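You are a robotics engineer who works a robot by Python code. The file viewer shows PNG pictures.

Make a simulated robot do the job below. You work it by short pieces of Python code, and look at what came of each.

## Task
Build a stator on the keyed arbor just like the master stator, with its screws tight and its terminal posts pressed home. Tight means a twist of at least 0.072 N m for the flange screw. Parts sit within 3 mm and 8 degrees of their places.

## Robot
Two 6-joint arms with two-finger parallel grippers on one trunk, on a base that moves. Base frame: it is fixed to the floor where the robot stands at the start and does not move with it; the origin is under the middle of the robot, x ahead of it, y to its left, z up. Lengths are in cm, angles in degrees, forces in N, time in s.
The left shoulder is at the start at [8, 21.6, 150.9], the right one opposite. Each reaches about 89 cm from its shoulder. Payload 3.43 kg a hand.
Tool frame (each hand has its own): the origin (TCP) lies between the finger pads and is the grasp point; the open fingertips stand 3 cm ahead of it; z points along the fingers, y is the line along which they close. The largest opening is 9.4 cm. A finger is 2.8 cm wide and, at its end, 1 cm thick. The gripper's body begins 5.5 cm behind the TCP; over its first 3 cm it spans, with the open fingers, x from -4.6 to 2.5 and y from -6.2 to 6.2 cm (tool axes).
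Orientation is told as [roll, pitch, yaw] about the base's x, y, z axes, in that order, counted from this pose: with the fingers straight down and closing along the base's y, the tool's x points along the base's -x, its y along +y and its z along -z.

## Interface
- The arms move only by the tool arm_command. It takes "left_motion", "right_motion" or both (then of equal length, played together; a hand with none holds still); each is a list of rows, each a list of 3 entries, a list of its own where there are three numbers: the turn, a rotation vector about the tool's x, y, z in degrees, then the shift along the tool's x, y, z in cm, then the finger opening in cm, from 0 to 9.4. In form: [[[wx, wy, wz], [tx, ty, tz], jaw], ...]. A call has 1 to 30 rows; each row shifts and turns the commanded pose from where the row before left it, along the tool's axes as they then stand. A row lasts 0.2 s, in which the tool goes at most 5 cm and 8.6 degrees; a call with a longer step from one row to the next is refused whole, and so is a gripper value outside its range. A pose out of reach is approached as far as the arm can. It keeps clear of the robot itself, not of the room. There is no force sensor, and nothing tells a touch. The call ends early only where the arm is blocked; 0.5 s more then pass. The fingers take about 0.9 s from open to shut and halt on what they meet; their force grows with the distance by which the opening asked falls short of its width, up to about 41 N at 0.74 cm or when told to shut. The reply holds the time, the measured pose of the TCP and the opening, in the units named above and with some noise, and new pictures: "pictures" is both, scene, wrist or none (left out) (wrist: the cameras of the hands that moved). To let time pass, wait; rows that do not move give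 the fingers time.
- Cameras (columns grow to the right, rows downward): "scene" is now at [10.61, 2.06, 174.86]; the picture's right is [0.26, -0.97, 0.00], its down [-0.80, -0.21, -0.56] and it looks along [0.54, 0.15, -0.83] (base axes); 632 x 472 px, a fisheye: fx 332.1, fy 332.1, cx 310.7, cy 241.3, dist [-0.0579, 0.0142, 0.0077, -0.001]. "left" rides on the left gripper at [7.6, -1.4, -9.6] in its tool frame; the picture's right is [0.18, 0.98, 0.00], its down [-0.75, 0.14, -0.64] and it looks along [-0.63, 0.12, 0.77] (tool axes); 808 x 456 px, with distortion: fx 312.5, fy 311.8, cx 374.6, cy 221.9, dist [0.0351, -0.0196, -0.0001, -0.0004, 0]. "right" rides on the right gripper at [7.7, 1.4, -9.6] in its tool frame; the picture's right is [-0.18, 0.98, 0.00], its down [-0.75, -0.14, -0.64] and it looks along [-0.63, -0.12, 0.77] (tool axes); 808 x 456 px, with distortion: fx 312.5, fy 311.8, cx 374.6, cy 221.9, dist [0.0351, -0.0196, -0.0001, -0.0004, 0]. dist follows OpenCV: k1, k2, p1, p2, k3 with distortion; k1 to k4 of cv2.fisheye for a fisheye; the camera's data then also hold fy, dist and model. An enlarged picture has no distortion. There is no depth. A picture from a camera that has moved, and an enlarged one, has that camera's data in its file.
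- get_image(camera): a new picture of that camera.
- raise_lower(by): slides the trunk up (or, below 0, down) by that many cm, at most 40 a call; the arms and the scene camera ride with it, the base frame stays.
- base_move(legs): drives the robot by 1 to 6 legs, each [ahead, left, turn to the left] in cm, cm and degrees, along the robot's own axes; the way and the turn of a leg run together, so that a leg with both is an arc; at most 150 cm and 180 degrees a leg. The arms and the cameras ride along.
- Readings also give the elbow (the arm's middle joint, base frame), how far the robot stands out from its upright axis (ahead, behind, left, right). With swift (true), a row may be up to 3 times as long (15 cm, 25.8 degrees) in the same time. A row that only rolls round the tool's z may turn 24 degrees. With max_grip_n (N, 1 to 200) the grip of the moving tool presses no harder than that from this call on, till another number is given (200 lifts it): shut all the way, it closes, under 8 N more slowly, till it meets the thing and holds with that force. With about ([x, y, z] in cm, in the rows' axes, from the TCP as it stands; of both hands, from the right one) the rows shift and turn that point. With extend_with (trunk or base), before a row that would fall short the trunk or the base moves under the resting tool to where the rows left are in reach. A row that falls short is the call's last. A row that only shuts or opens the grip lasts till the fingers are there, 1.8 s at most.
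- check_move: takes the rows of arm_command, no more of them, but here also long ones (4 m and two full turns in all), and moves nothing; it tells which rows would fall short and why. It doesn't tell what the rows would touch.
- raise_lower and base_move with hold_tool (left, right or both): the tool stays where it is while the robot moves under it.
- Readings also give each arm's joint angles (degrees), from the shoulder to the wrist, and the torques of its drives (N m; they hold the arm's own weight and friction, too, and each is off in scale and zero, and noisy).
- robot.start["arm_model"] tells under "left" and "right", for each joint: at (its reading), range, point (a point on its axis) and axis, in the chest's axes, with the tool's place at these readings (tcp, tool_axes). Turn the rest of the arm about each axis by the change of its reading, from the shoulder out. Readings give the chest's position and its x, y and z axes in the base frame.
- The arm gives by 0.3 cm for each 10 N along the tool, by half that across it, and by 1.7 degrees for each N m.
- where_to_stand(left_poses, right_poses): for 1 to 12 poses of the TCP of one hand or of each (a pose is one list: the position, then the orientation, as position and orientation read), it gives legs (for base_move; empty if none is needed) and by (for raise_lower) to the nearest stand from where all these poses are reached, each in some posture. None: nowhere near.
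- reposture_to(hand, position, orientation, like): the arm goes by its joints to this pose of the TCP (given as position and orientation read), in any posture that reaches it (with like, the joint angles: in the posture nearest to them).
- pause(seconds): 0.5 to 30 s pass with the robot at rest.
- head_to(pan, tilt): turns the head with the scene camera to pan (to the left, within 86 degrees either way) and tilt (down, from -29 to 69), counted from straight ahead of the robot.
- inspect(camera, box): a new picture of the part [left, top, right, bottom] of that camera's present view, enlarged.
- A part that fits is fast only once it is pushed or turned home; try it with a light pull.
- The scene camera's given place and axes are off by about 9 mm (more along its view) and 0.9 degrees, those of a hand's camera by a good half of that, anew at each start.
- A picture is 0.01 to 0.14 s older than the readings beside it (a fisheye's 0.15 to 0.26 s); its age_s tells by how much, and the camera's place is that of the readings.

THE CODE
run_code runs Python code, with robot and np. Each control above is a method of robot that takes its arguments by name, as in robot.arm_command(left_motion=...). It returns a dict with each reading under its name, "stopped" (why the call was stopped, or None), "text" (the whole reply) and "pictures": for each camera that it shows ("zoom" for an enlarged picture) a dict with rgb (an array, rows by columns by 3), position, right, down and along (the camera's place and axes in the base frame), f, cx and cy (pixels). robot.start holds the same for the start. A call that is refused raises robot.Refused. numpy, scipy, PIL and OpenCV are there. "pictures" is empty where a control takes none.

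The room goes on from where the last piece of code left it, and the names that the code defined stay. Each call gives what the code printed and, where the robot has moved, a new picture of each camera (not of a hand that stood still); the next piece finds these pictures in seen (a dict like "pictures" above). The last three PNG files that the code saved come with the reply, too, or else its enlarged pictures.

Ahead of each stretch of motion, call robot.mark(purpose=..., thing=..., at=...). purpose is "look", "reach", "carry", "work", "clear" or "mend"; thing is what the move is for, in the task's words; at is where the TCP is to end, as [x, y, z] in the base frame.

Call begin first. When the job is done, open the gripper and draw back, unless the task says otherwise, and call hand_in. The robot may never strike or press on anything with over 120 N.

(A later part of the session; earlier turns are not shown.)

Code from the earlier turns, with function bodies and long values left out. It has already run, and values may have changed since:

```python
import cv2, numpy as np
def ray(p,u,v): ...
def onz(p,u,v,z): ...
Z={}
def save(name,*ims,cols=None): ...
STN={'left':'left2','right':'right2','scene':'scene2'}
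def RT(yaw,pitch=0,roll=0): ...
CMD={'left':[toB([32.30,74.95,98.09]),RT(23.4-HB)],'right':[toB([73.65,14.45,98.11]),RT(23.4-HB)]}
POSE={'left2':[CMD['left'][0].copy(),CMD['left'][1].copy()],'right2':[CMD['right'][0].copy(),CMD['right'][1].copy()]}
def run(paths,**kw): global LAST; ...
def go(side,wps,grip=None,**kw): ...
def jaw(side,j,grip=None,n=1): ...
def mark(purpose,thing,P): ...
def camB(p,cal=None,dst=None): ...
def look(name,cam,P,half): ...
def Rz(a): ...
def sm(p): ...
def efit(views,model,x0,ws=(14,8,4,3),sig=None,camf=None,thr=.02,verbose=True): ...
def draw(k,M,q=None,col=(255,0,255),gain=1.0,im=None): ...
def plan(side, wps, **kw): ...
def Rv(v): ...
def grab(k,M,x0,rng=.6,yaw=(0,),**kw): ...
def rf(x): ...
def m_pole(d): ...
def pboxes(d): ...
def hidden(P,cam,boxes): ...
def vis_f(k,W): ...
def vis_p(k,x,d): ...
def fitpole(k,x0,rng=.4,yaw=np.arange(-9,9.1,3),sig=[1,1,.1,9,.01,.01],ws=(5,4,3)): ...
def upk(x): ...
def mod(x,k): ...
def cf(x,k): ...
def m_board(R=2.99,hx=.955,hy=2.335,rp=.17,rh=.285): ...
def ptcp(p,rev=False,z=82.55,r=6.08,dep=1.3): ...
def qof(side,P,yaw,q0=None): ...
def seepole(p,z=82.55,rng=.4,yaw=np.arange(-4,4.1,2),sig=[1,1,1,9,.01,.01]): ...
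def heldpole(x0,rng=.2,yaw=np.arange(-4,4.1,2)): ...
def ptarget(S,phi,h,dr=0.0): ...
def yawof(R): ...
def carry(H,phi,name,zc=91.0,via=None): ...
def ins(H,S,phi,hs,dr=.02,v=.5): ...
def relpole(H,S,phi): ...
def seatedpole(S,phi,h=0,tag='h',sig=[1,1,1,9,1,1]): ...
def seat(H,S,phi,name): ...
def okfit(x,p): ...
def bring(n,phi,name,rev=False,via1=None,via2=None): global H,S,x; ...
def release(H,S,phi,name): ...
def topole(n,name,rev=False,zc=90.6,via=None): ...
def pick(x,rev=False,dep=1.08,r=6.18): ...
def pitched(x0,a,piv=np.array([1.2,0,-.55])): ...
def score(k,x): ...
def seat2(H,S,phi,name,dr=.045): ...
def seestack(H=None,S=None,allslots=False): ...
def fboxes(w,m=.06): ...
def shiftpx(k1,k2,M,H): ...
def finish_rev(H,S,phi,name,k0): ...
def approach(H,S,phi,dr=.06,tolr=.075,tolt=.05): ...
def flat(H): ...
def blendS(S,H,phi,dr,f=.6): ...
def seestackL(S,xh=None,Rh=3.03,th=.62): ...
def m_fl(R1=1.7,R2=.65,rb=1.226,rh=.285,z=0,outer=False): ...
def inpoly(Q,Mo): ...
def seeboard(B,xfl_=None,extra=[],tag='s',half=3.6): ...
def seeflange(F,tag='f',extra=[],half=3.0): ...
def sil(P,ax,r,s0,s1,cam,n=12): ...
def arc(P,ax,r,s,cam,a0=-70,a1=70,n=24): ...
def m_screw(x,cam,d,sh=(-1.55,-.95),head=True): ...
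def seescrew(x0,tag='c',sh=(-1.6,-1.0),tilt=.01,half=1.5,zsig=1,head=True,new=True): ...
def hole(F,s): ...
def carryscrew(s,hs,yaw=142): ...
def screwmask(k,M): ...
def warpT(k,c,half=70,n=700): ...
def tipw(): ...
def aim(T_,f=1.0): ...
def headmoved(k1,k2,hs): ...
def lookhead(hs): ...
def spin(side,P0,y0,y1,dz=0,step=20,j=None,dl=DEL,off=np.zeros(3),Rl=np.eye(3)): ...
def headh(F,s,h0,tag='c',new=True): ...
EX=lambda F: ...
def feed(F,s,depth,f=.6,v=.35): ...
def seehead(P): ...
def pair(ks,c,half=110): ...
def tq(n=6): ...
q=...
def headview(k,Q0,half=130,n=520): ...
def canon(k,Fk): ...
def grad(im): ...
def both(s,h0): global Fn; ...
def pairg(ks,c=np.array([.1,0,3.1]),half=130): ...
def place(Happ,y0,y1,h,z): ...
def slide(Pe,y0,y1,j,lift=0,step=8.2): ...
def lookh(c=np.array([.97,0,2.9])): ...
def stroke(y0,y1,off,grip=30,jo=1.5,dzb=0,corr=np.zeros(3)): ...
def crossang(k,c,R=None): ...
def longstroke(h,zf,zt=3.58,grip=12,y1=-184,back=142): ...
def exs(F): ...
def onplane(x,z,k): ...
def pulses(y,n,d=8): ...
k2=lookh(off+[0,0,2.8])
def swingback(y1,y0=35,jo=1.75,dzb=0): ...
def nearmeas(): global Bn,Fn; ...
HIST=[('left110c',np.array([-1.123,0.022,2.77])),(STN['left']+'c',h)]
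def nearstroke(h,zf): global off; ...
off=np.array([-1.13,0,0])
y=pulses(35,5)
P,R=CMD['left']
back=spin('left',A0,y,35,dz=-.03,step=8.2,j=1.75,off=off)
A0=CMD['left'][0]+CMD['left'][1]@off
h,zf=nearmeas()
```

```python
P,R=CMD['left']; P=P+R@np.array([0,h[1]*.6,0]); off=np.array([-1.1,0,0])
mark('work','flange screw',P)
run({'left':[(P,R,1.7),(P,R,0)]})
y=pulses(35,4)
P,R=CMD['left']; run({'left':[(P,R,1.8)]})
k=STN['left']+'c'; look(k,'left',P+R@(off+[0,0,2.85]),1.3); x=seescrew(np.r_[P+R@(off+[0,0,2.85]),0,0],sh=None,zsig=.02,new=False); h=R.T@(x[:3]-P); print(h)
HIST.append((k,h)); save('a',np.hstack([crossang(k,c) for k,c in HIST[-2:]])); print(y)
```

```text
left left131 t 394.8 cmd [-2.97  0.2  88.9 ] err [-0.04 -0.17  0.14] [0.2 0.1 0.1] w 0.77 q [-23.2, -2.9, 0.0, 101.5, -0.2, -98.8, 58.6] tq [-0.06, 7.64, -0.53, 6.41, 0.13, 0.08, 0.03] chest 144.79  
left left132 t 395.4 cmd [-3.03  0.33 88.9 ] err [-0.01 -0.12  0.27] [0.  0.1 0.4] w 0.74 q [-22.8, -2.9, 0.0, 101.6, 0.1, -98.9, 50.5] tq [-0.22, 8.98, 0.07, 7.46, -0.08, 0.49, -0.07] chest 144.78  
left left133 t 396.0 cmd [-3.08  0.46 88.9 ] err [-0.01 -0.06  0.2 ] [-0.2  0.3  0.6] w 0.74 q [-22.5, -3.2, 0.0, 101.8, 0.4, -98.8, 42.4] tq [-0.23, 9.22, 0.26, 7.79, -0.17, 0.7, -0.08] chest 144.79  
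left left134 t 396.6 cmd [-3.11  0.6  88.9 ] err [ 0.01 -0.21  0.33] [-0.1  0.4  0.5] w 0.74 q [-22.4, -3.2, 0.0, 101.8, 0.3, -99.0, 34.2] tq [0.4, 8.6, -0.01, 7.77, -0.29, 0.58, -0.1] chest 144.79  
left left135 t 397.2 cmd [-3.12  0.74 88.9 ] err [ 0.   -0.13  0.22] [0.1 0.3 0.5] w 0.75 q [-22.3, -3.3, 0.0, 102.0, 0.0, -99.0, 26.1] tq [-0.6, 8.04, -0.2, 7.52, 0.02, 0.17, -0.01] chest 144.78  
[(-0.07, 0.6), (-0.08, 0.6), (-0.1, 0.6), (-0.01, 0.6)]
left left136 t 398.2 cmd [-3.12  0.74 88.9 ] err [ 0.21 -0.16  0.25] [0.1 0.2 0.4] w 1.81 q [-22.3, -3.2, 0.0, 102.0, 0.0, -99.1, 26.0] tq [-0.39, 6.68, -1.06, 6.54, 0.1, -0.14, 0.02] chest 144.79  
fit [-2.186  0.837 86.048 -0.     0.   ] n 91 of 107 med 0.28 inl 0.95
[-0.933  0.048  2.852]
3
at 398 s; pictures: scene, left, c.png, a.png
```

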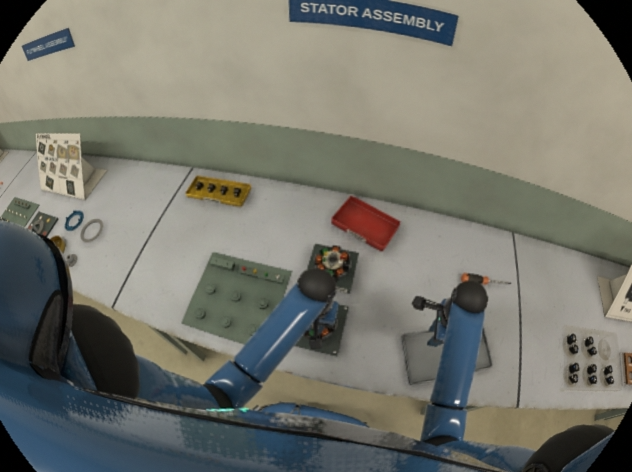

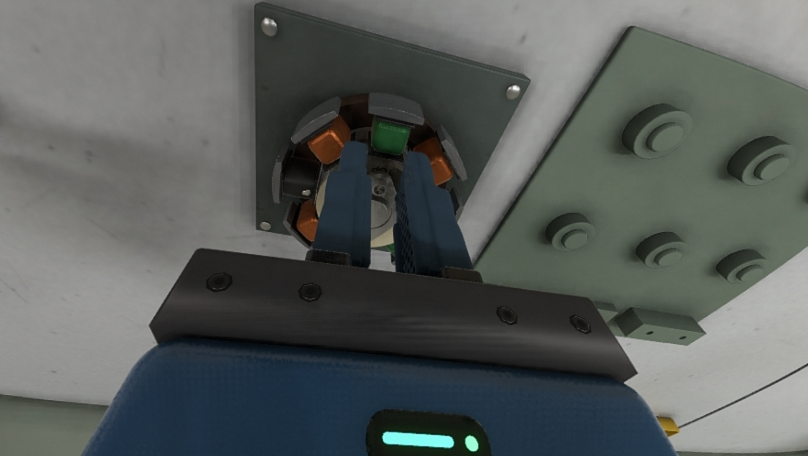

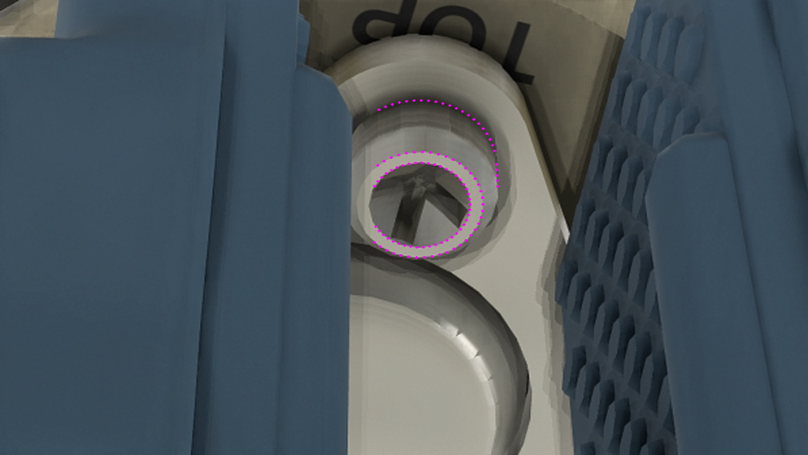

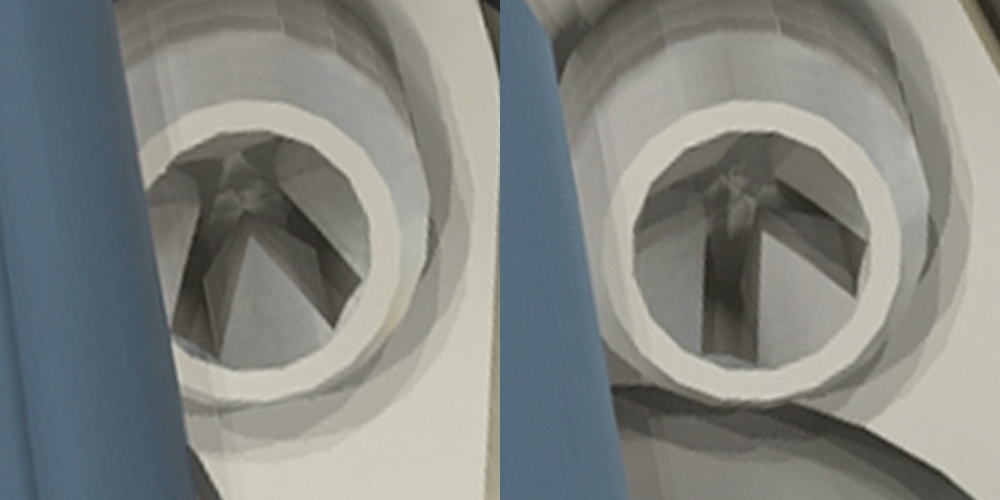

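```python
ks=['l48_posts','l37_red','l6_p','l50_m','r57_m','r57_m2']
save('a',np.vstack([np.hstack([cv2.resize(Z[k]['rgb'],(808,455)) for k in ks[i:i+2]]) for i in (0,2,4)]))
k=STN['left']+'p'; look(k,'left',np.array([10.4,20.7,82.3]),6); save('b',Z[k]['rgb'])
```

```text
at 398 s; pictures: a.png, b.png
```

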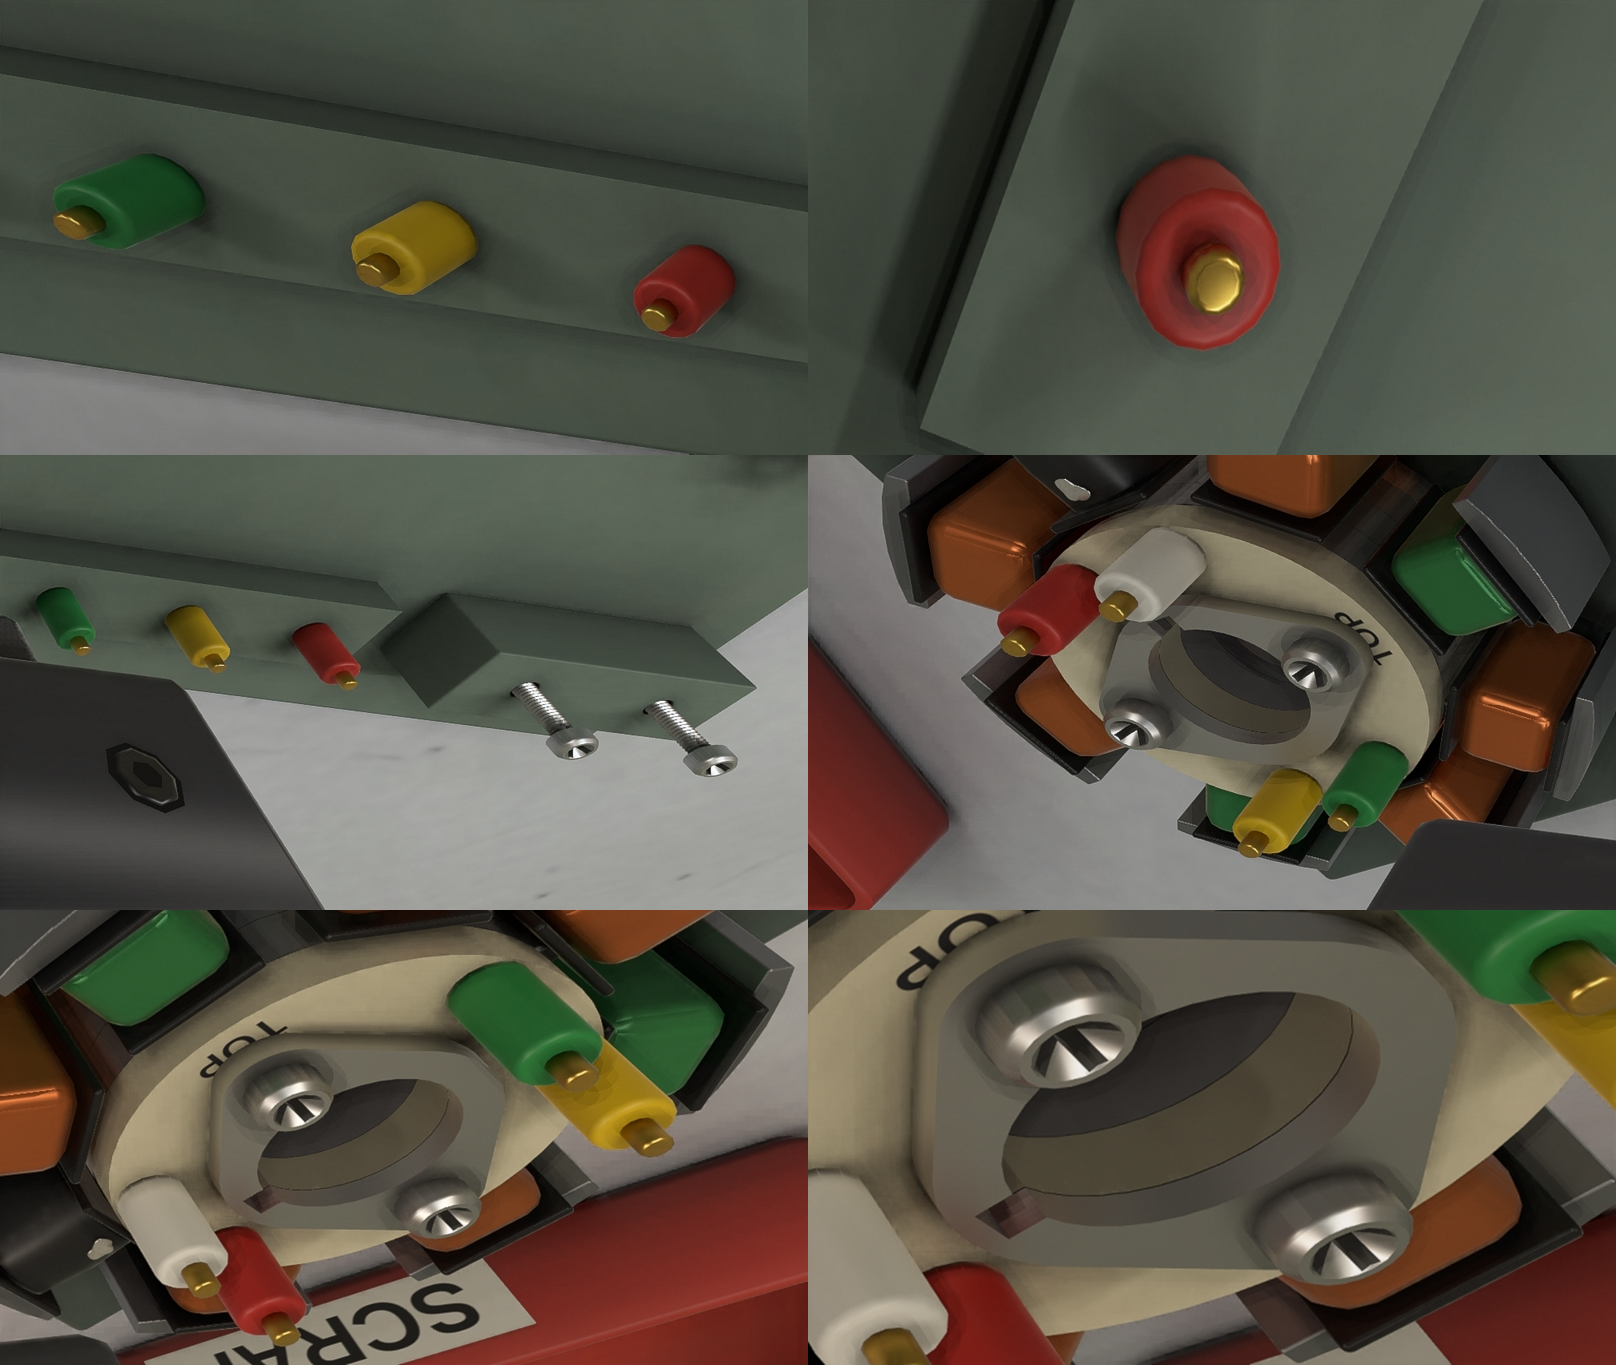

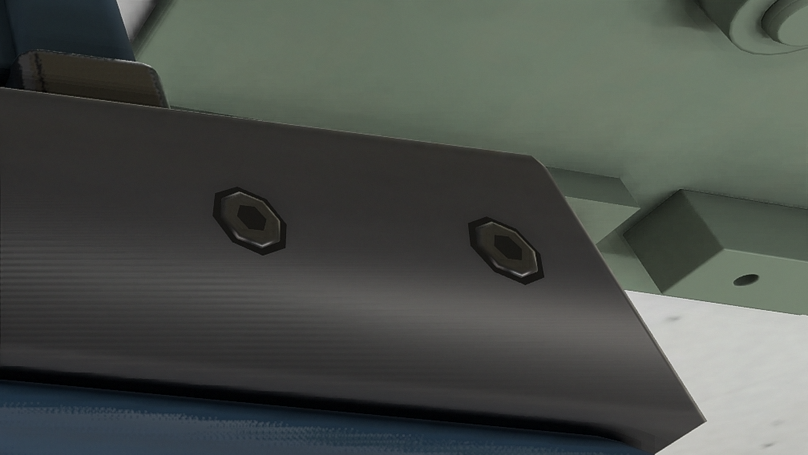

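```python
PD=dict(R=.42,H=1.1,rt=.15,Ht=1.5,c=.07)
def m_post(x,cam,d=None,bottom=True,top=True,pin=None):
    "x: sleeve's bottom centre, tilts"
    d=d or PD; ax=Rv([x[3],x[4],0])[:,2]; P=x[:3]
    o=[sil(P,ax,d['R'],.12,d['H']-.15,cam,14)]
    if bottom: o+=[arc(P,ax,d['R'],d.get('b',.04),cam,-75,75,30)]
    if top: o+=[arc(P,ax,d['R']-.015,d['H']-.05,cam,100,135,6),arc(P,ax,d['R']-.015,d['H']-.05,cam,225,260,6),sil(P,ax,d['rt'],d['H']+.05,d['Ht']-.07,cam,5),arc(P,ax,d['rt']-.01,d['Ht']-.03,cam,105,255,12),arc(P,ax,d['rt'],d['H'],cam,-70,70,10)]
    if pin: o+=[sil(P,ax,d['rp'],pin[0],pin[1],cam,5),arc(P,ax,d['rp']-.01,-d['L']+.03,cam,-70,70,10)]
    return np.concatenate(o)
POSTS=dict(green=np.array([10.4,18.95,81.6]),yellow=np.array([10.4,22.5,81.6]),red=np.array([10.4,26.15,81.6]),white=np.array([10.4,15.4,81.6]))
P,R=CMD['left']; P=P.copy(); T_=POSTS['green']+[.7,0,5.4]
mark('reach','green terminal post',T_)
go('left',[(P+[0,0,1.6],3,2.0),(P+[2,3,2.4],2,2.2),(T_+[-1,-1.5,1.5],0,2.2),(T_,0,2.2)],v=16)
k=STN['left']+'c'; look(k,'left',POSTS['green']+[0,0,.6],1.6); q=camB(Z[k])
save('a',draw(k,m_post(np.r_[POSTS['green'],0,0],q['position'])))
k2=STN['left']+'p'; look(k2,'left',POSTS['green']+[0,1.5,.6],4.5); save('b',Z[k2]['rgb'])
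```

```text
Traceback (most recent call last):
  File "code161", line 13, in <module>
    go('left',[(P+[0,0,1.6],3,2.0),(P+[2,3,2.4],2,2.2),(T_+[-1,-1.5,1.5],0,2.2),(T_,0,2.2)],v=16)
    ~~^^^^^^^^^^^^^^^^^^^^^^^^^^^^^^^^^^^^^^^^^^^^^^^^^^^^^^^^^^^^^^^^^^^^^^^^^^^^^^^^^^^^^^^^^^^
  File "code20", line 56, in go
    def go(side,wps,grip=None,**kw): return run({side:plan(side,wps,**kw)},**({} if grip is None else dict(max_grip_n=grip)))
                                            ~~~^^^^^^^^^^^^^^^^^^^^^^^^^^^^^^^^^^^^^^^^^^^^^^^^^^^^^^^^^^^^^^^^^^^^^^^^^^^^^^
  File "code20", line 49, in run
    r=robot.arm_command(**{s+'_motion':torows(s,p[a:b]) for s,p in paths.items()},**kw)
Refused: row 2 steps farther than a row can; nothing moved
at 398 s; pictures: scene
```

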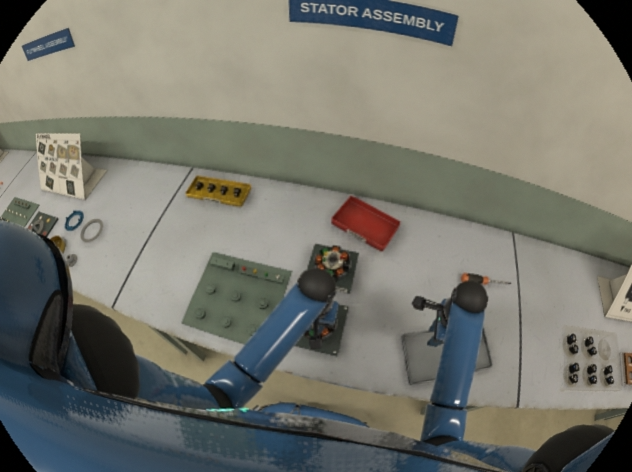

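```python
P,R=CMD['left']; P=P.copy(); T_=POSTS['green']+[.7,0,5.4]
mark('reach','green terminal post',T_)
go('left',[(P+[0,0,2.2],3,1.8),(P+[2,3,2.8],2,2.2),(T_+[-1,-1.5,1.8],0,2.2),(T_,0,2.2)],v=3.5)
k=STN['left']+'c'; look(k,'left',POSTS['green']+[0,0,.6],1.6); q=camB(Z[k])
save('a',draw(k,m_post(np.r_[POSTS['green'],0,0],q['position'])))
k2=STN['left']+'p'; look(k2,'left',POSTS['green']+[0,1.5,.6],4.5); save('b',Z[k2]['rgb'])
```

```text
left left137 t 400.6 cmd [11.1  18.95 87.  ] err [-0.08  0.02  0.2 ] [-0.1 -0.1  0.5] w 2.24 q [7.3, 15.9, 0.0, 74.8, 0.1, -90.7, -6.5] tq [-0.66, 12.58, -0.3, 5.84, -0.11, 0.08, 0.12] chest 144.79
at 401 s; pictures: scene, left, a.png, b.png
```

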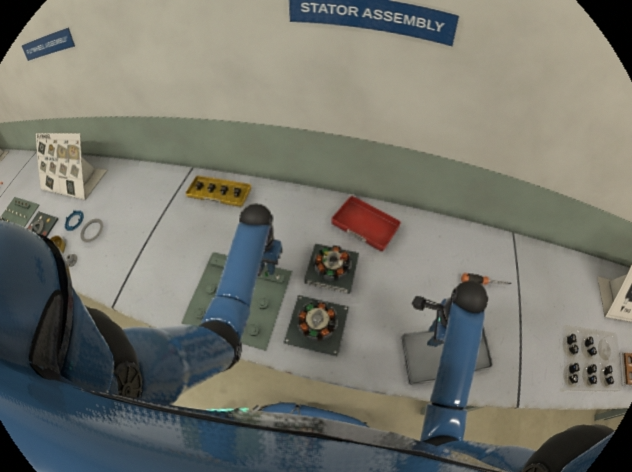

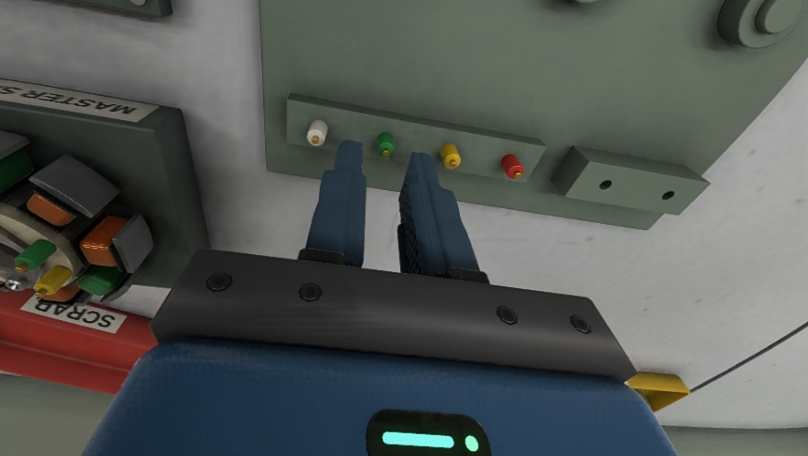

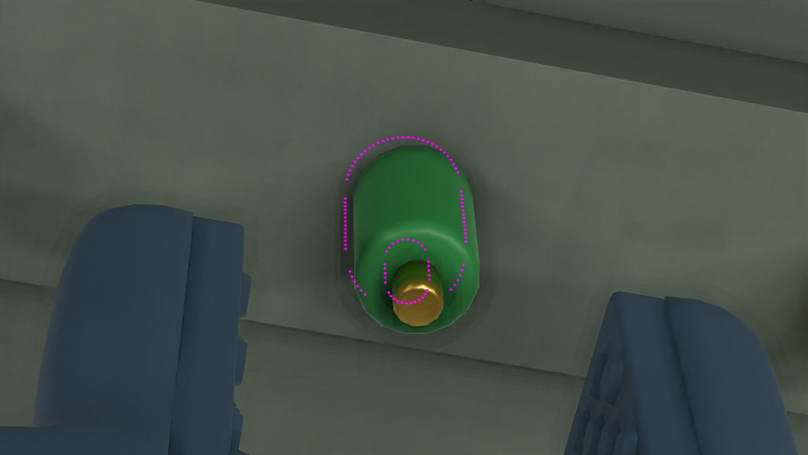

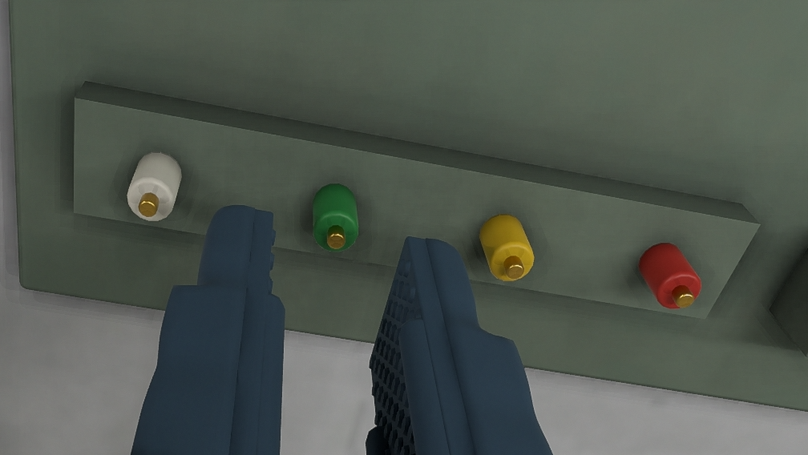

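```python
def tri(obs):
    A=np.zeros((3,3));b=np.zeros(3)
    for k,(u,v) in obs:
        o,d=ray(camB(Z[k]),u,v); M=np.eye(3)-np.outer(d,d); A+=M;b+=M@o
    return np.linalg.solve(A,b)
kp=STN['left']+'p'
print('green',tri([(kp,(336,241)),('l48_posts',(70,222))]),tri([(kp,(336,241)),('l6_p',(82*Z['l6_p']['rgb'].shape[1]/808,(651-455)*Z['l6_p']['rgb'].shape[0]/455))]))
print('yellow',tri([(kp,(514,271)),('l48_posts',(371,272))]))
print('red',tri([(kp,(685,300)),('l48_posts',(655,318))]),tri([(kp,(685,300)),('l37_red',(1217-808,284))]))
print(POSE.get(Z['l48_posts']['st']),Z['l48_posts']['st'],Z['l48_posts']['rgb'].shape)
for n,uv in dict(white=(148,208),green=(336,241),yellow=(514,271),red=(685,300)).items(): print(n,onz(camB(Z[kp]),*uv,82.9))
```

```text
green [10.585 19.06  83.048] [10.516 19.064 83.057]
yellow [10.611 22.62  82.973]
red [10.612 26.234 82.932] [10.416 26.24  83.113]
[array([10.454, 35.794, 87.13 ]), array([[-1.,  0.,  0.],
       [ 0.,  1.,  0.],
       [ 0.,  0., -1.]])] left48 (455, 808, 3)
white [10.609 15.503 82.9  ]
green [10.618 19.077 82.9  ]
yellow [10.602 22.639 82.9  ]
red [10.588 26.242 82.9  ]
at 401 s; pictures: none, as the robot has not moved
```

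```python
ks={}
for n,uv in dict(green=(336,241),yellow=(514,271),red=(685,300)).items():
    Tp=onz(camB(Z[kp]),*uv,83.0); k=STN['left']+n; look(k,'left',Tp-[0,0,.8],1.3); ks[k]=Tp
KL=list(ks)
def mk(x,k):
    i=KL.index(k); d=dict(R=x[0],H=x[1],rt=x[2],Ht=x[3]); return m_post(np.r_[x[4+2*i:6+2*i],83.0-x[3],0,0],camB(Z[k])['position'],d)
x0=np.r_[.43,1.2,.16,1.65,np.concatenate([ks[k][:2] for k in KL])]
xx=efit(KL,mk,x0,ws=(12,8,5,3,2.5))
save('a',np.hstack([draw(k,mk(xx,k),gain=1.4)[:,200:610] for k in KL]))
```

```text
fit [ 0.443  1.324  0.177  1.663 10.579 19.071 10.571 22.638 10.564 26.205] n 283 of 306 med 0.28 inl 0.93
at 401 s; pictures: a.png
```

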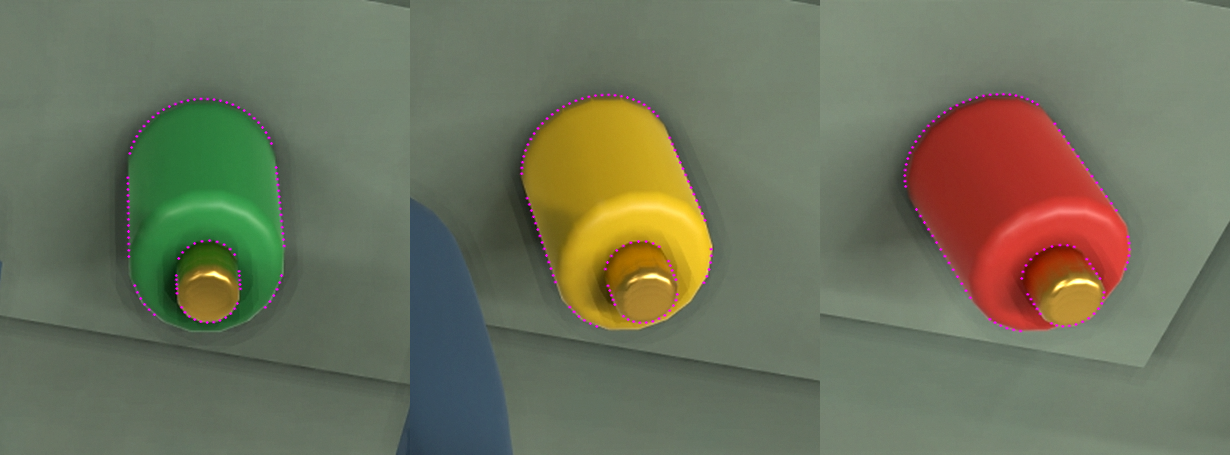

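```python
PD=dict(R=.444,H=1.324,rt=.177,Ht=1.663)
POSTS=dict(green=np.array([10.579,19.071,81.34]),yellow=np.array([10.571,22.638,81.34]),red=np.array([10.564,26.205,81.34]),white=np.array([10.587,15.504,81.34]))
def seepost(x0,tag='c',zsig=.15,tilt=.01,half=1.4,rng=.35,bottom=True,pin=None,new=True,extra=[]):
    k=STN['left']+tag; x0=np.r_[x0,np.zeros(5-len(x0))]
    if new: look(k,'left',x0[:3]+[0,0,.7 if pin is None else .4],half)
    o=camB(Z[k])['position']; f=lambda x:m_post(x,o,PD,bottom,True,pin); M0=f(x0); m=vis_f(k,M0)&~hidden(M0[:,:3],o,extra); M=M0[m].copy(); M[:,:3]-=x0[:3]
    g=grab(k,M,np.r_[x0[:3],0],rng=rng); x0[:2]=g[:2]; m=vis_f(k,f(x0))&~hidden(f(x0)[:,:3],o,extra)
    x=efit([k],lambda x,k:f(x)[m],x0,ws=(5,3,2.5),sig=[1,1,zsig,tilt,tilt]); save('c',draw(k,f(x)[m],gain=1.3))
    P_,R_=CMD['left']; h=R_.T@(x[:3]-P_); print('post',x[:3],'in tool',h); return x,h
GP=np.array([.7,0,3.9])
T_=POSTS['green']-RT(0)@GP; P=CMD['left'][0].copy()
mark('reach','green terminal post',T_)
go('left',[(np.r_[T_[:2],P[2]-.7],0,1.9),(T_+[0,0,.05],0,1.9)],v=.8)
x,h=seepost(POSTS['green'])
```

```text
left left138 t 401.9 cmd [11.28 19.07 85.29] err [-0.04  0.01  0.24] [-0.1 -0.1  0.5] w 1.95 q [7.3, 16.8, 0.0, 70.5, 0.1, -87.2, -6.5] tq [0.22, 13.2, 0.0, 5.78, -0.02, 0.08, 0.1] chest 144.79  
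fit [10.551 19.119 81.348  0.     0.   ] n 99 of 102 med 0.37 inl 0.92
post [10.551 19.119 81.348] in tool [0.728 0.048 3.942]
at 402 s; pictures: scene, left, c.png
```

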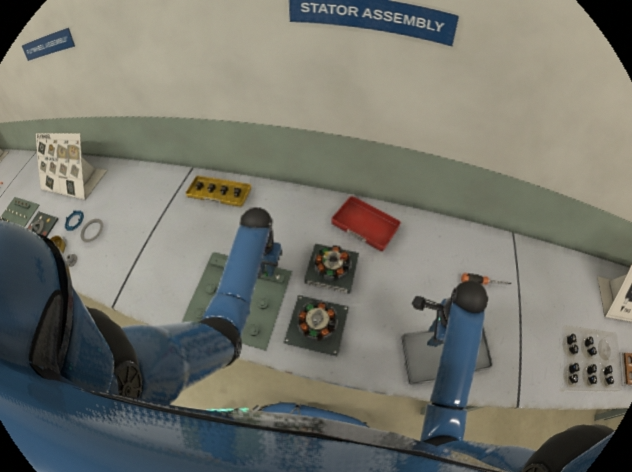

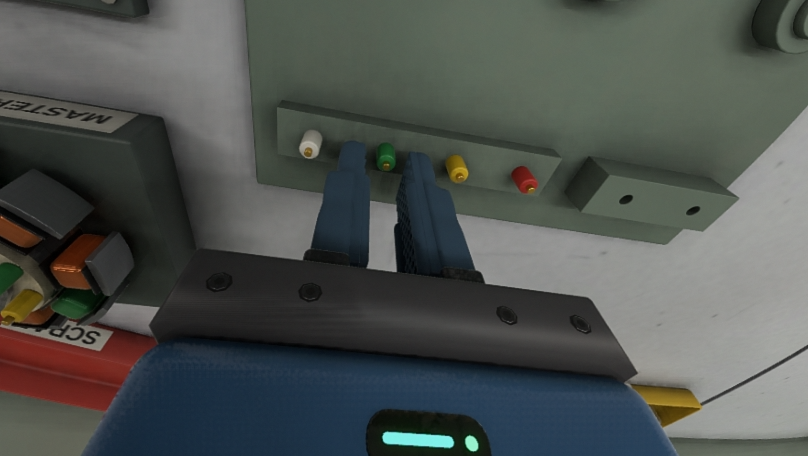

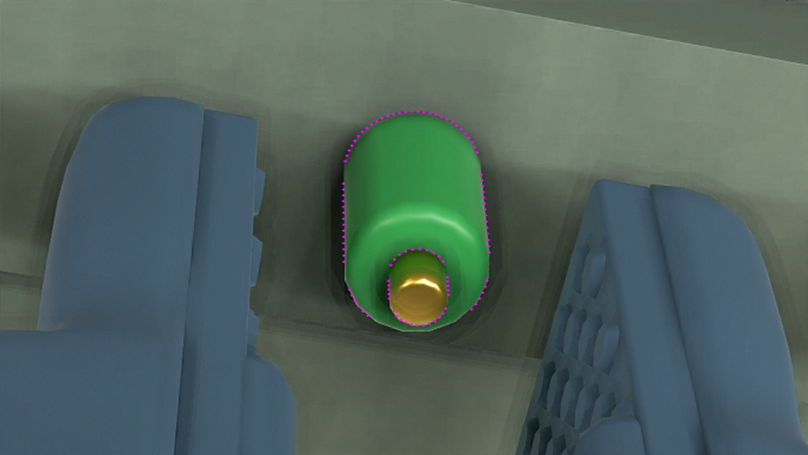

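```python
P,R=CMD['left']; P=P.copy()
jaw('left',0,grip=38)
x,h0=seepost(x[:3])
B0=np.array([-.21,.78,85.35,-1.0])
def phole(B,su,sv): return B[:3]+Rz(B[3])@[su*.959,sv*2.319,0]
Hh=phole(B0,-1,1); T_=Hh+[0,0,1.9]-R@h0
mark('carry','green terminal post',T_)
run({'left':[(P+[0,0,.3],R,0),(P+[0,0,.9],R,0)]+[]}) if False else None
pa=plan('left',[(P+[0,0,3.2],0,0),(np.r_[P[:2]*.7+T_[:2]*.3,T_[2]+.3],0,0),(T_+[.5,.7,.6],0,0),(T_,0,0)],v=3,blend=1.2,acc=4)
run({'left':pa})
x,h=seepost(CMD['left'][0]+R@h0,zsig=.03,tilt=2,rng=.15)
k=STN['left']+'w'; look(k,'left',Hh+[0,0,1],1.6); save('a',(255*(Z[k]['rgb']/255.)**.8).astype(np.uint8))
```

```text
left left139 t 402.6 cmd [11.28 19.07 85.29] err [-0.19 -0.2   0.2 ] [-0.1 -0.1  0.5] w 0.74 q [7.3, 16.6, 0.0, 70.6, 0.1, -87.2, -6.5] tq [0.0, 12.15, -0.26, 6.06, 0.01, -0.03, 0.1] chest 144.79  
fit [10.616 19.036 81.4    0.     0.   ] n 18 of 39 med 0.32 inl 0.89
post [10.616 19.036 81.4  ] in tool [ 0.663 -0.035  3.89 ]
left left140 t 405.3 cmd [-0.47  3.15 91.14] err [-0.08 -0.19  0.23] [0.  0.  0.5] w 0.74 q [-17.1, -0.6, 0.0, 103.2, 0.0, -102.6, 17.8] tq [0.48, 7.33, 0.0, 6.19, 0.1, 0.0, 0.03] chest 144.79  
fit [-1.133  3.116 87.25  -0.024  0.35 ] n 26 of 38 med 0.24 inl 0.88
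post [-1.133  3.116 87.25 ] in tool [ 0.667 -0.034  3.89 ]
at 405 s; pictures: scene, left, c.png, a.png
```

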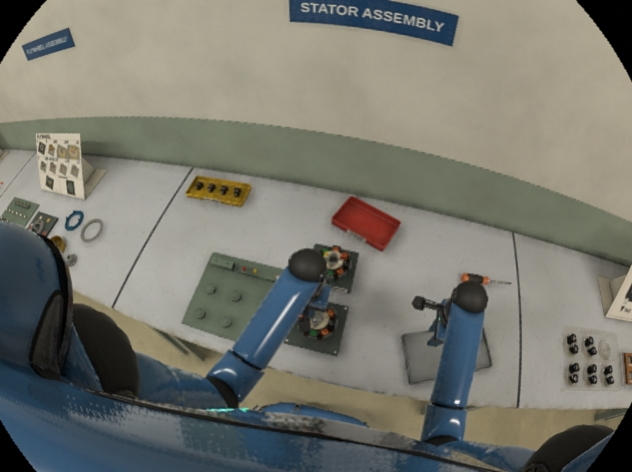

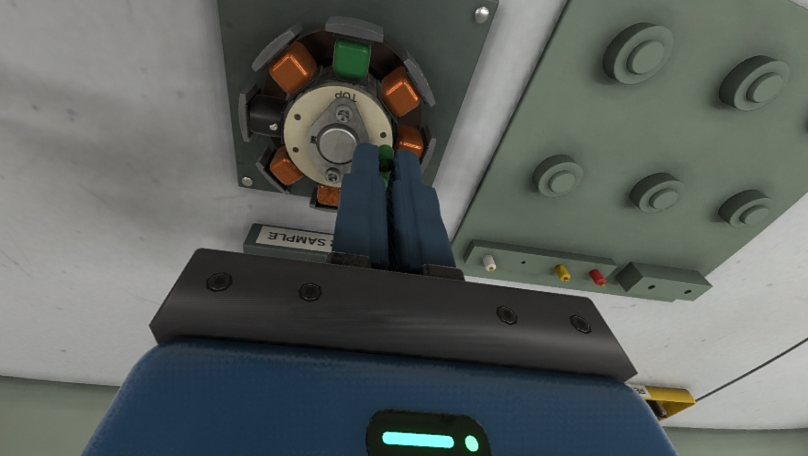

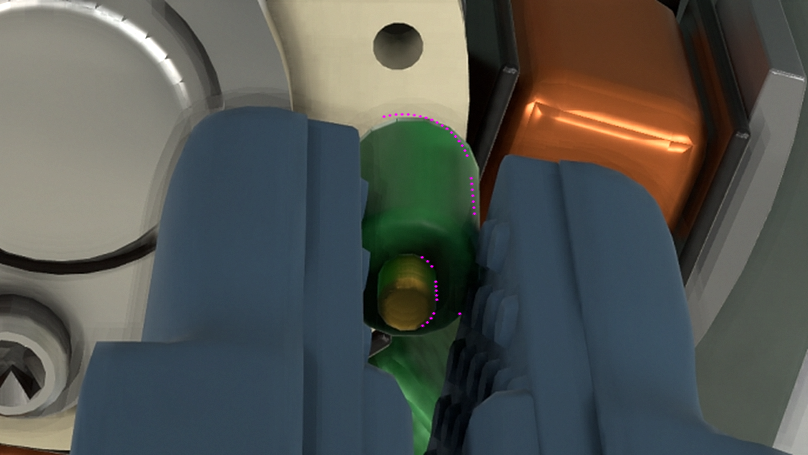

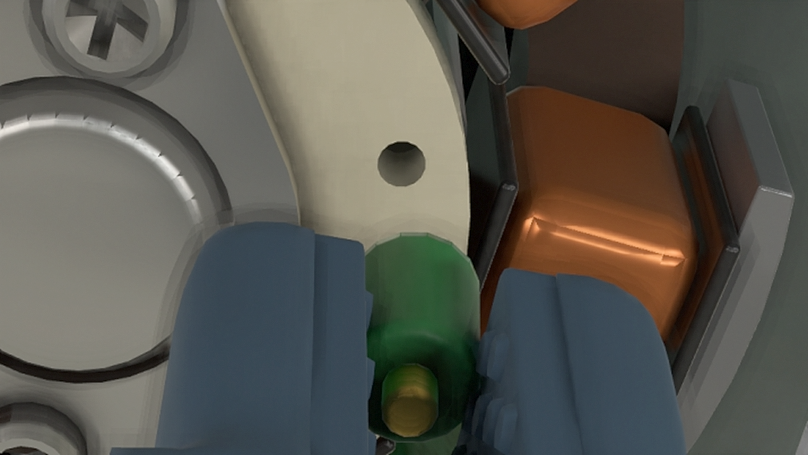

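```python
def m_post2(x,cam,d=None):
    d=d or PD; ax=Rv([x[3],x[4],0])[:,2]; P=x[:3]
    s=sil(P,ax,d['R'],.12,.75,cam,12)
    return np.concatenate([s,arc(P,ax,d['R'],.04,cam,-80,80,36),sil(P,ax,d['rt'],d['H']+.05,d['Ht']-.07,cam,6),arc(P,ax,d['rt']-.01,d['Ht']-.03,cam,105,255,14),arc(P,ax,d['rt'],d['H'],cam,-70,70,12)])
def inpost(h0,zsig=.1,tilt=1.5,tag='c',new=True):
    P_,R_=CMD['left']; k=STN['left']+tag; x0=np.r_[P_+R_@h0,0,0]
    if new: look(k,'left',x0[:3]+[0,0,.7],1.1)
    o=camB(Z[k])['position']; w=LAST['left_width']/2+.0
    bx=[(np.array([-1.4,-w-1.2,-6]),np.array([1.36,-w-.01,3.0])),(np.array([-1.4,w+.1,-6]),np.array([1.36,w+1.2,3.0]))]
    M=m_post2(x0,o); m=~hidden((M[:,:3]-P_)@R_,(o-P_)@R_,bx)
    x=efit([k],lambda x,k:m_post2(x,o)[m],x0,ws=(9,5,3,2.5),sig=[1,1,zsig,tilt,tilt]); save('c',draw(k,m_post2(x,o)[m],gain=1.6))
    h=R_.T@(x[:3]-P_); ax=R_.T@Rv([x[3],x[4],0])[:,2]; print('post in tool',h,'pin end',h-.45*ax); return x,h,h-.45*ax
x,h,pe=inpost(h)
def boardnow(B,extra=[]):
    P_,R_=CMD['left']; Q=P_+R_@h; F_=np.r_[B[:2],B[2]+.31,B[3]]
    ex=exs(F_)+[(Q-[.47,.47,0],Q+[.47,.47,1.7])]+extra
    return seeboard(B,F_,ex,half=3.4)
Bn=boardnow(B0); Hh=phole(Bn,-1,1); print('hole',Hh,'pin end',CMD['left'][0]+R@pe)
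```

```text
fit [-1.123  3.175 87.254  2.232  0.082] n 74 of 76 med 0.31 inl 0.96
post in tool [0.658 0.025 3.886] pin end [0.659 0.043 4.335]
fit [-0.205  0.798 85.234 -1.535 -0.011  0.02 ] n 180 of 182 med 0.1 inl 0.99
hole [-1.101  3.142 85.234] pin end [-1.124  3.193 86.805]
at 405 s; pictures: c.png, s.png
```

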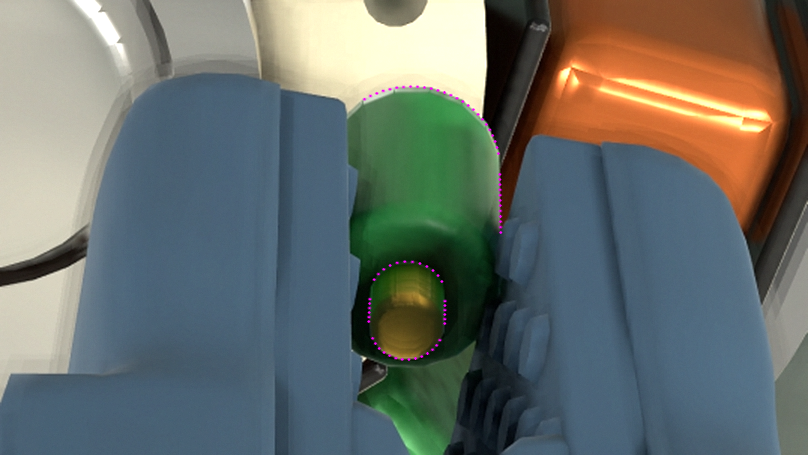

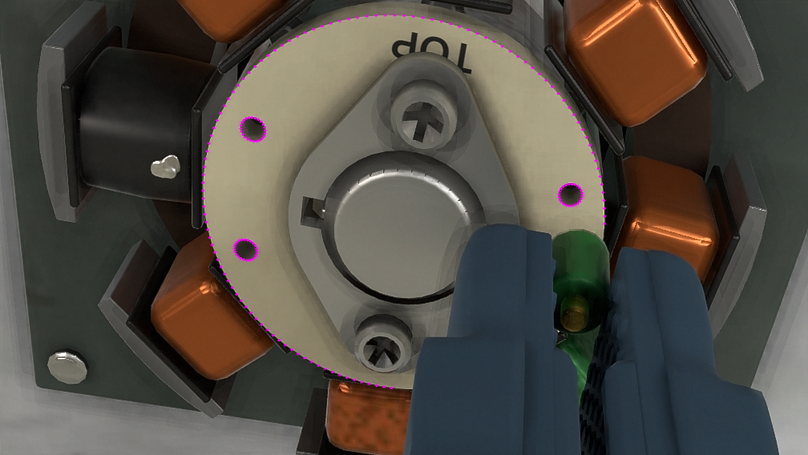

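```python
def pinerr(su,sv,extra=[]):
    global Bn,Hh
    Bn=boardnow(Bn,extra); Hh=phole(Bn,su,sv); P_,R_=CMD['left']; e=Hh-(P_+R_@pe); gap=(P_+R_@h)[2]-Bn[2]
    print('hole minus pin',e[:2],'sleeve over board',round(gap,3)); return e[:2],gap
def down(e,dz,f=.9,n=4,j=0):
    P_,R_=CMD['left']; P_=P_.copy(); T_=P_+np.r_[e*f,-dz]; s=np.sin(np.linspace(0,np.pi/2,n+1)[1:])
    return run({'left':[(np.r_[P_[:2]+(T_-P_)[:2]*min(1,1.6*t),P_[2]-dz*t],R_,j) for t in s]+[(T_,R_,j)]})
e=(Hh-(CMD['left'][0]+R@pe))[:2]; gap=(CMD['left'][0]+R@h)[2]-Bn[2]
down(e,gap-.9)
e,gap=pinerr(-1,1)
k=STN['left']+'w'; look(k,'left',Hh+[0,0,.7],1.2); save('a',(255*(Z[k]['rgb']/255.)**.8).astype(np.uint8))
```

```text
left left141 t 406.4 cmd [-0.44  3.1  90.02] err [-0.01 -0.08  0.23] [0.  0.  0.5] w 0.74 q [-17.0, -0.7, 0.0, 101.2, 0.0, -100.5, 17.8] tq [-0.25, 7.58, -0.04, 6.02, 0.01, 0.08, 0.09] chest 144.79  
fit [-0.245  0.758 85.266 -1.551 -0.019  0.044] n 164 of 164 med 0.11 inl 0.99
hole minus pin [-0.037 -0.044] sleeve over board 0.868
at 406 s; pictures: scene, left, s.png, a.png
```

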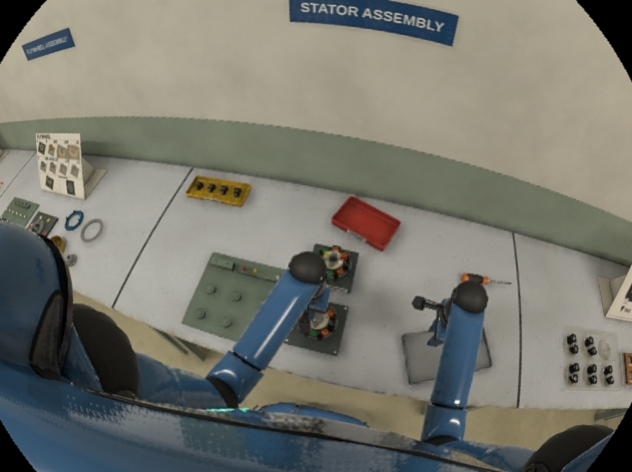

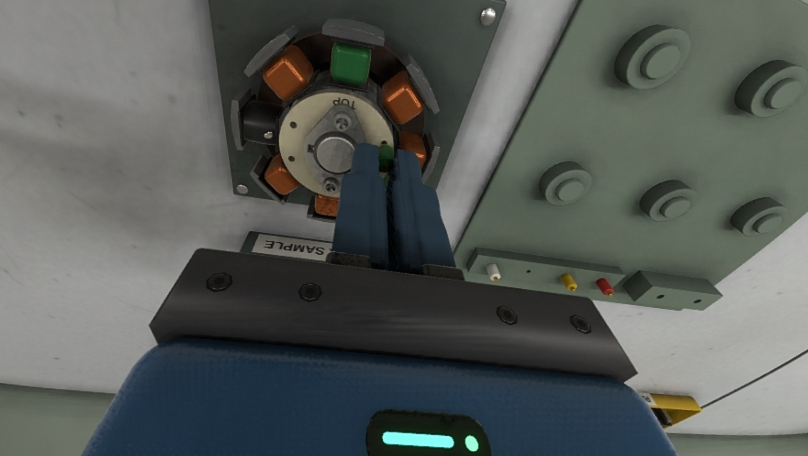

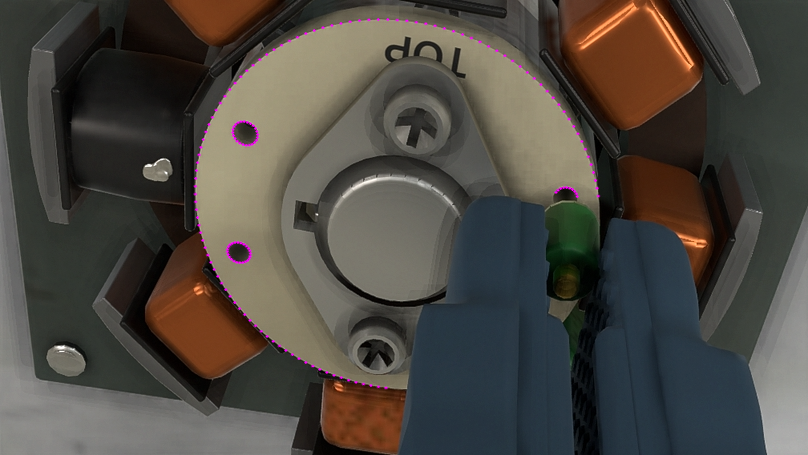

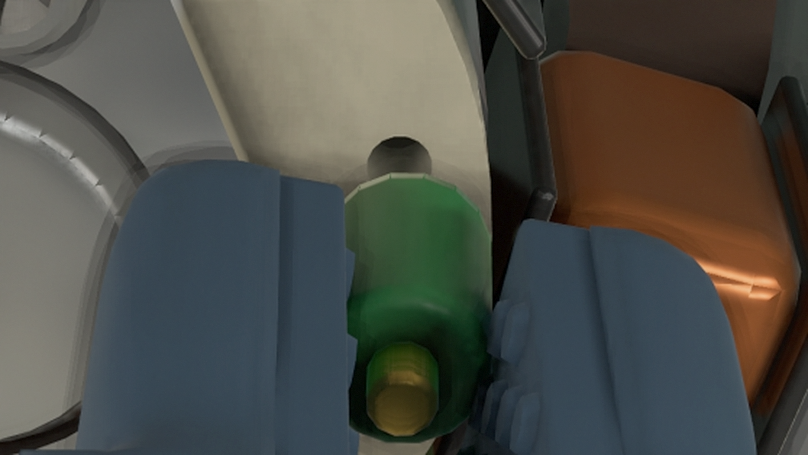

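```python
mark('work','green terminal post',CMD['left'][0]-[0,0,.9])
down(e,.62,n=5)
x,h,pe=inpost(h,zsig=.02)
e,gap=pinerr(-1,1)
k=STN['left']+'w'; look(k,'left',Hh+[0,0,.7],1.2); save('a',(255*(Z[k]['rgb']/255.)**.8).astype(np.uint8))
```

```text
left left142 t 407.7 cmd [-0.48  3.06 89.4 ] err [ 0.15 -0.04  0.33] [-0.1 -0.   0.5] w 0.74 q [-17.1, -0.8, 0.0, 100.4, 0.1, -99.6, 17.9] tq [-0.54, 7.53, -0.05, 6.18, -0.05, 0.14, 0.11] chest 144.79  
fit [-1.143  3.078 85.515 -0.544  1.112] n 56 of 76 med 0.42 inl 0.77
post in tool [0.665 0.014 3.884] pin end [0.673 0.01  4.334]
fit [-0.204  0.765 85.17  -1.578 -0.016  0.055] n 151 of 153 med 0.09 inl 0.99
hole minus pin [0.053 0.036] sleeve over board 0.345
at 408 s; pictures: scene, left, c.png, s.png, a.png
```

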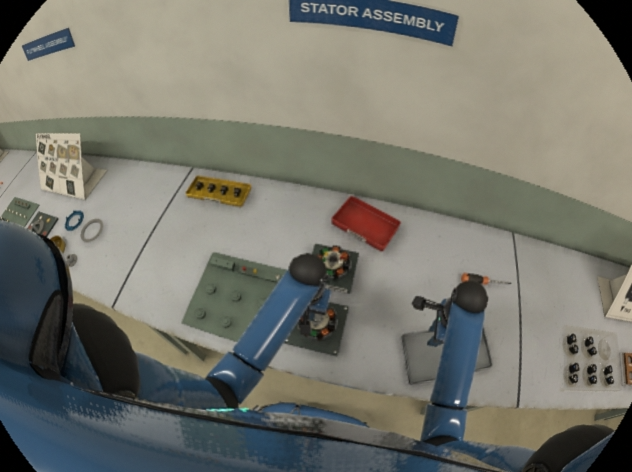

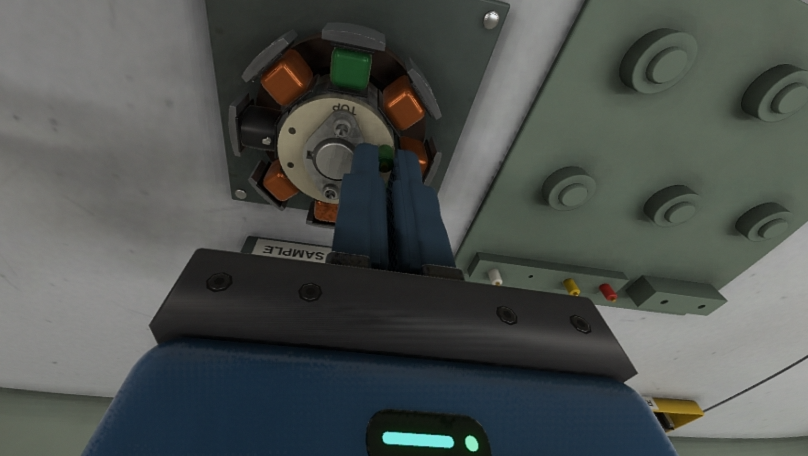

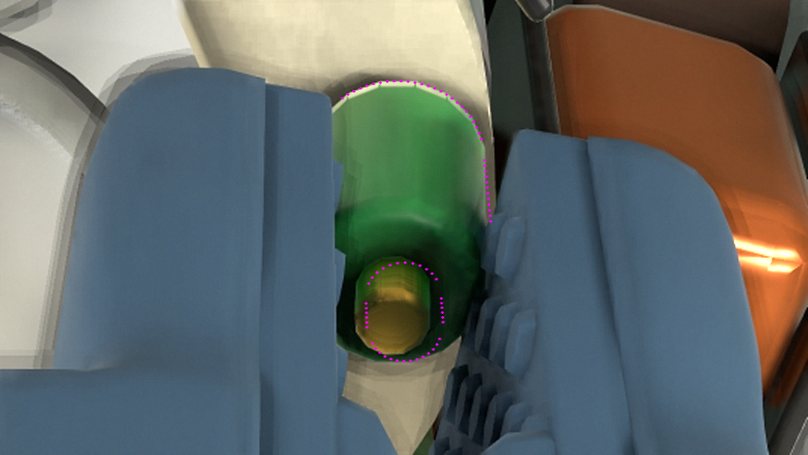

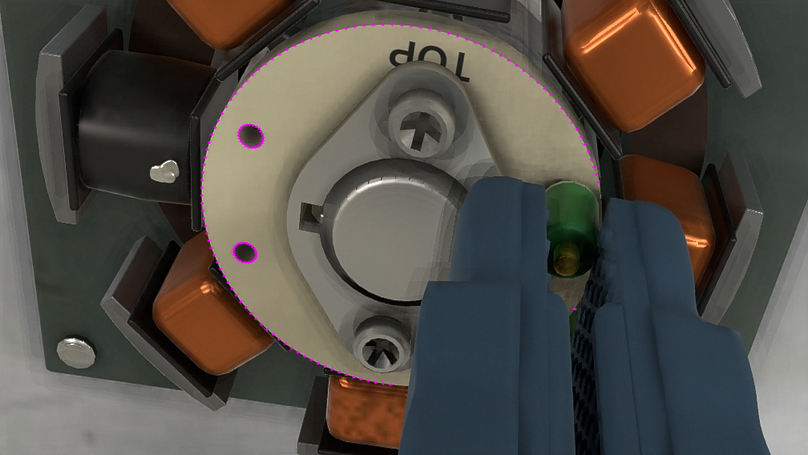

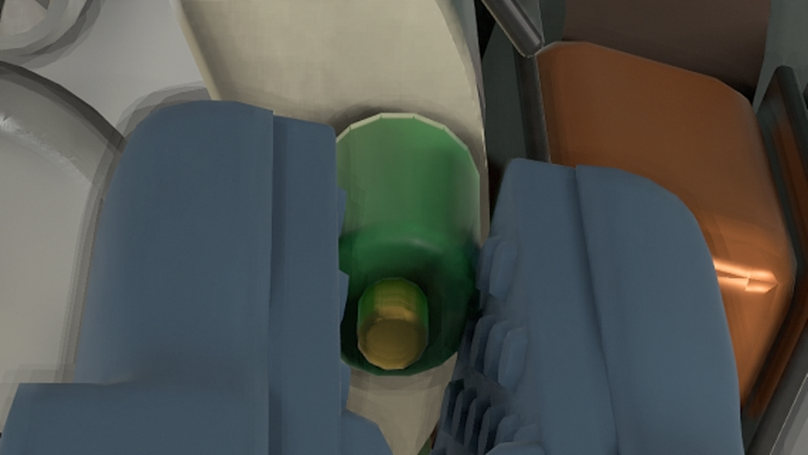

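```python
h=np.array([0.658,0.025,3.886]); pe=np.array([0.659,0.04,4.335])
kref=STN['left']+'c'
down(np.array([.035,.003]),.5,n=5)
def postmoved(k1,k2,c):
    A_,B_=[cv2.GaussianBlur(warpT(k,c,40,320),(0,0),1.2).astype(np.float32) for k in(k1,k2)]
    r=cv2.matchTemplate(B_,A_[80:250,110:215],cv2.TM_CCOEFF_NORMED);_,mx,_,loc=cv2.minMaxLoc(r);d=(np.array(loc)-[110,80])*.25/2000*14
    print('brass tip moved in the picture, cm',d,'match',round(mx,2)); return d
def chkpost(su,sv,extra=[]):
    P_,R_=CMD['left']; k=STN['left']+'c'; look(k,'left',P_+R_@h+[0,0,.7],1.1); postmoved(kref,k,h-[0,0,1.5])
    save('a',pairg([kref,k],h-[0,0,.8],130)); return pinerr(su,sv,extra)
e,gap=chkpost(-1,1)
```

```text
left left143 t 409.0 cmd [-0.45  3.07 88.9 ] err [-0.07 -0.07  0.59] [-0.1  0.1  0.4] w 0.74 q [-17.0, -0.7, 0.0, 99.8, 0.1, -99.3, 17.8] tq [-0.04, 6.1, -0.11, 4.23, -0.19, 0.68, 0.07] chest 144.72  
brass tip moved in the picture, cm [0. 0.] match 0.99
fit [-0.136  0.773 84.887 -1.616 -0.005  0.027] n 148 of 149 med 0.09 inl 1.0
hole minus pin [0.077 0.011] sleeve over board 0.126
at 409 s; pictures: scene, a.png, s.png
```

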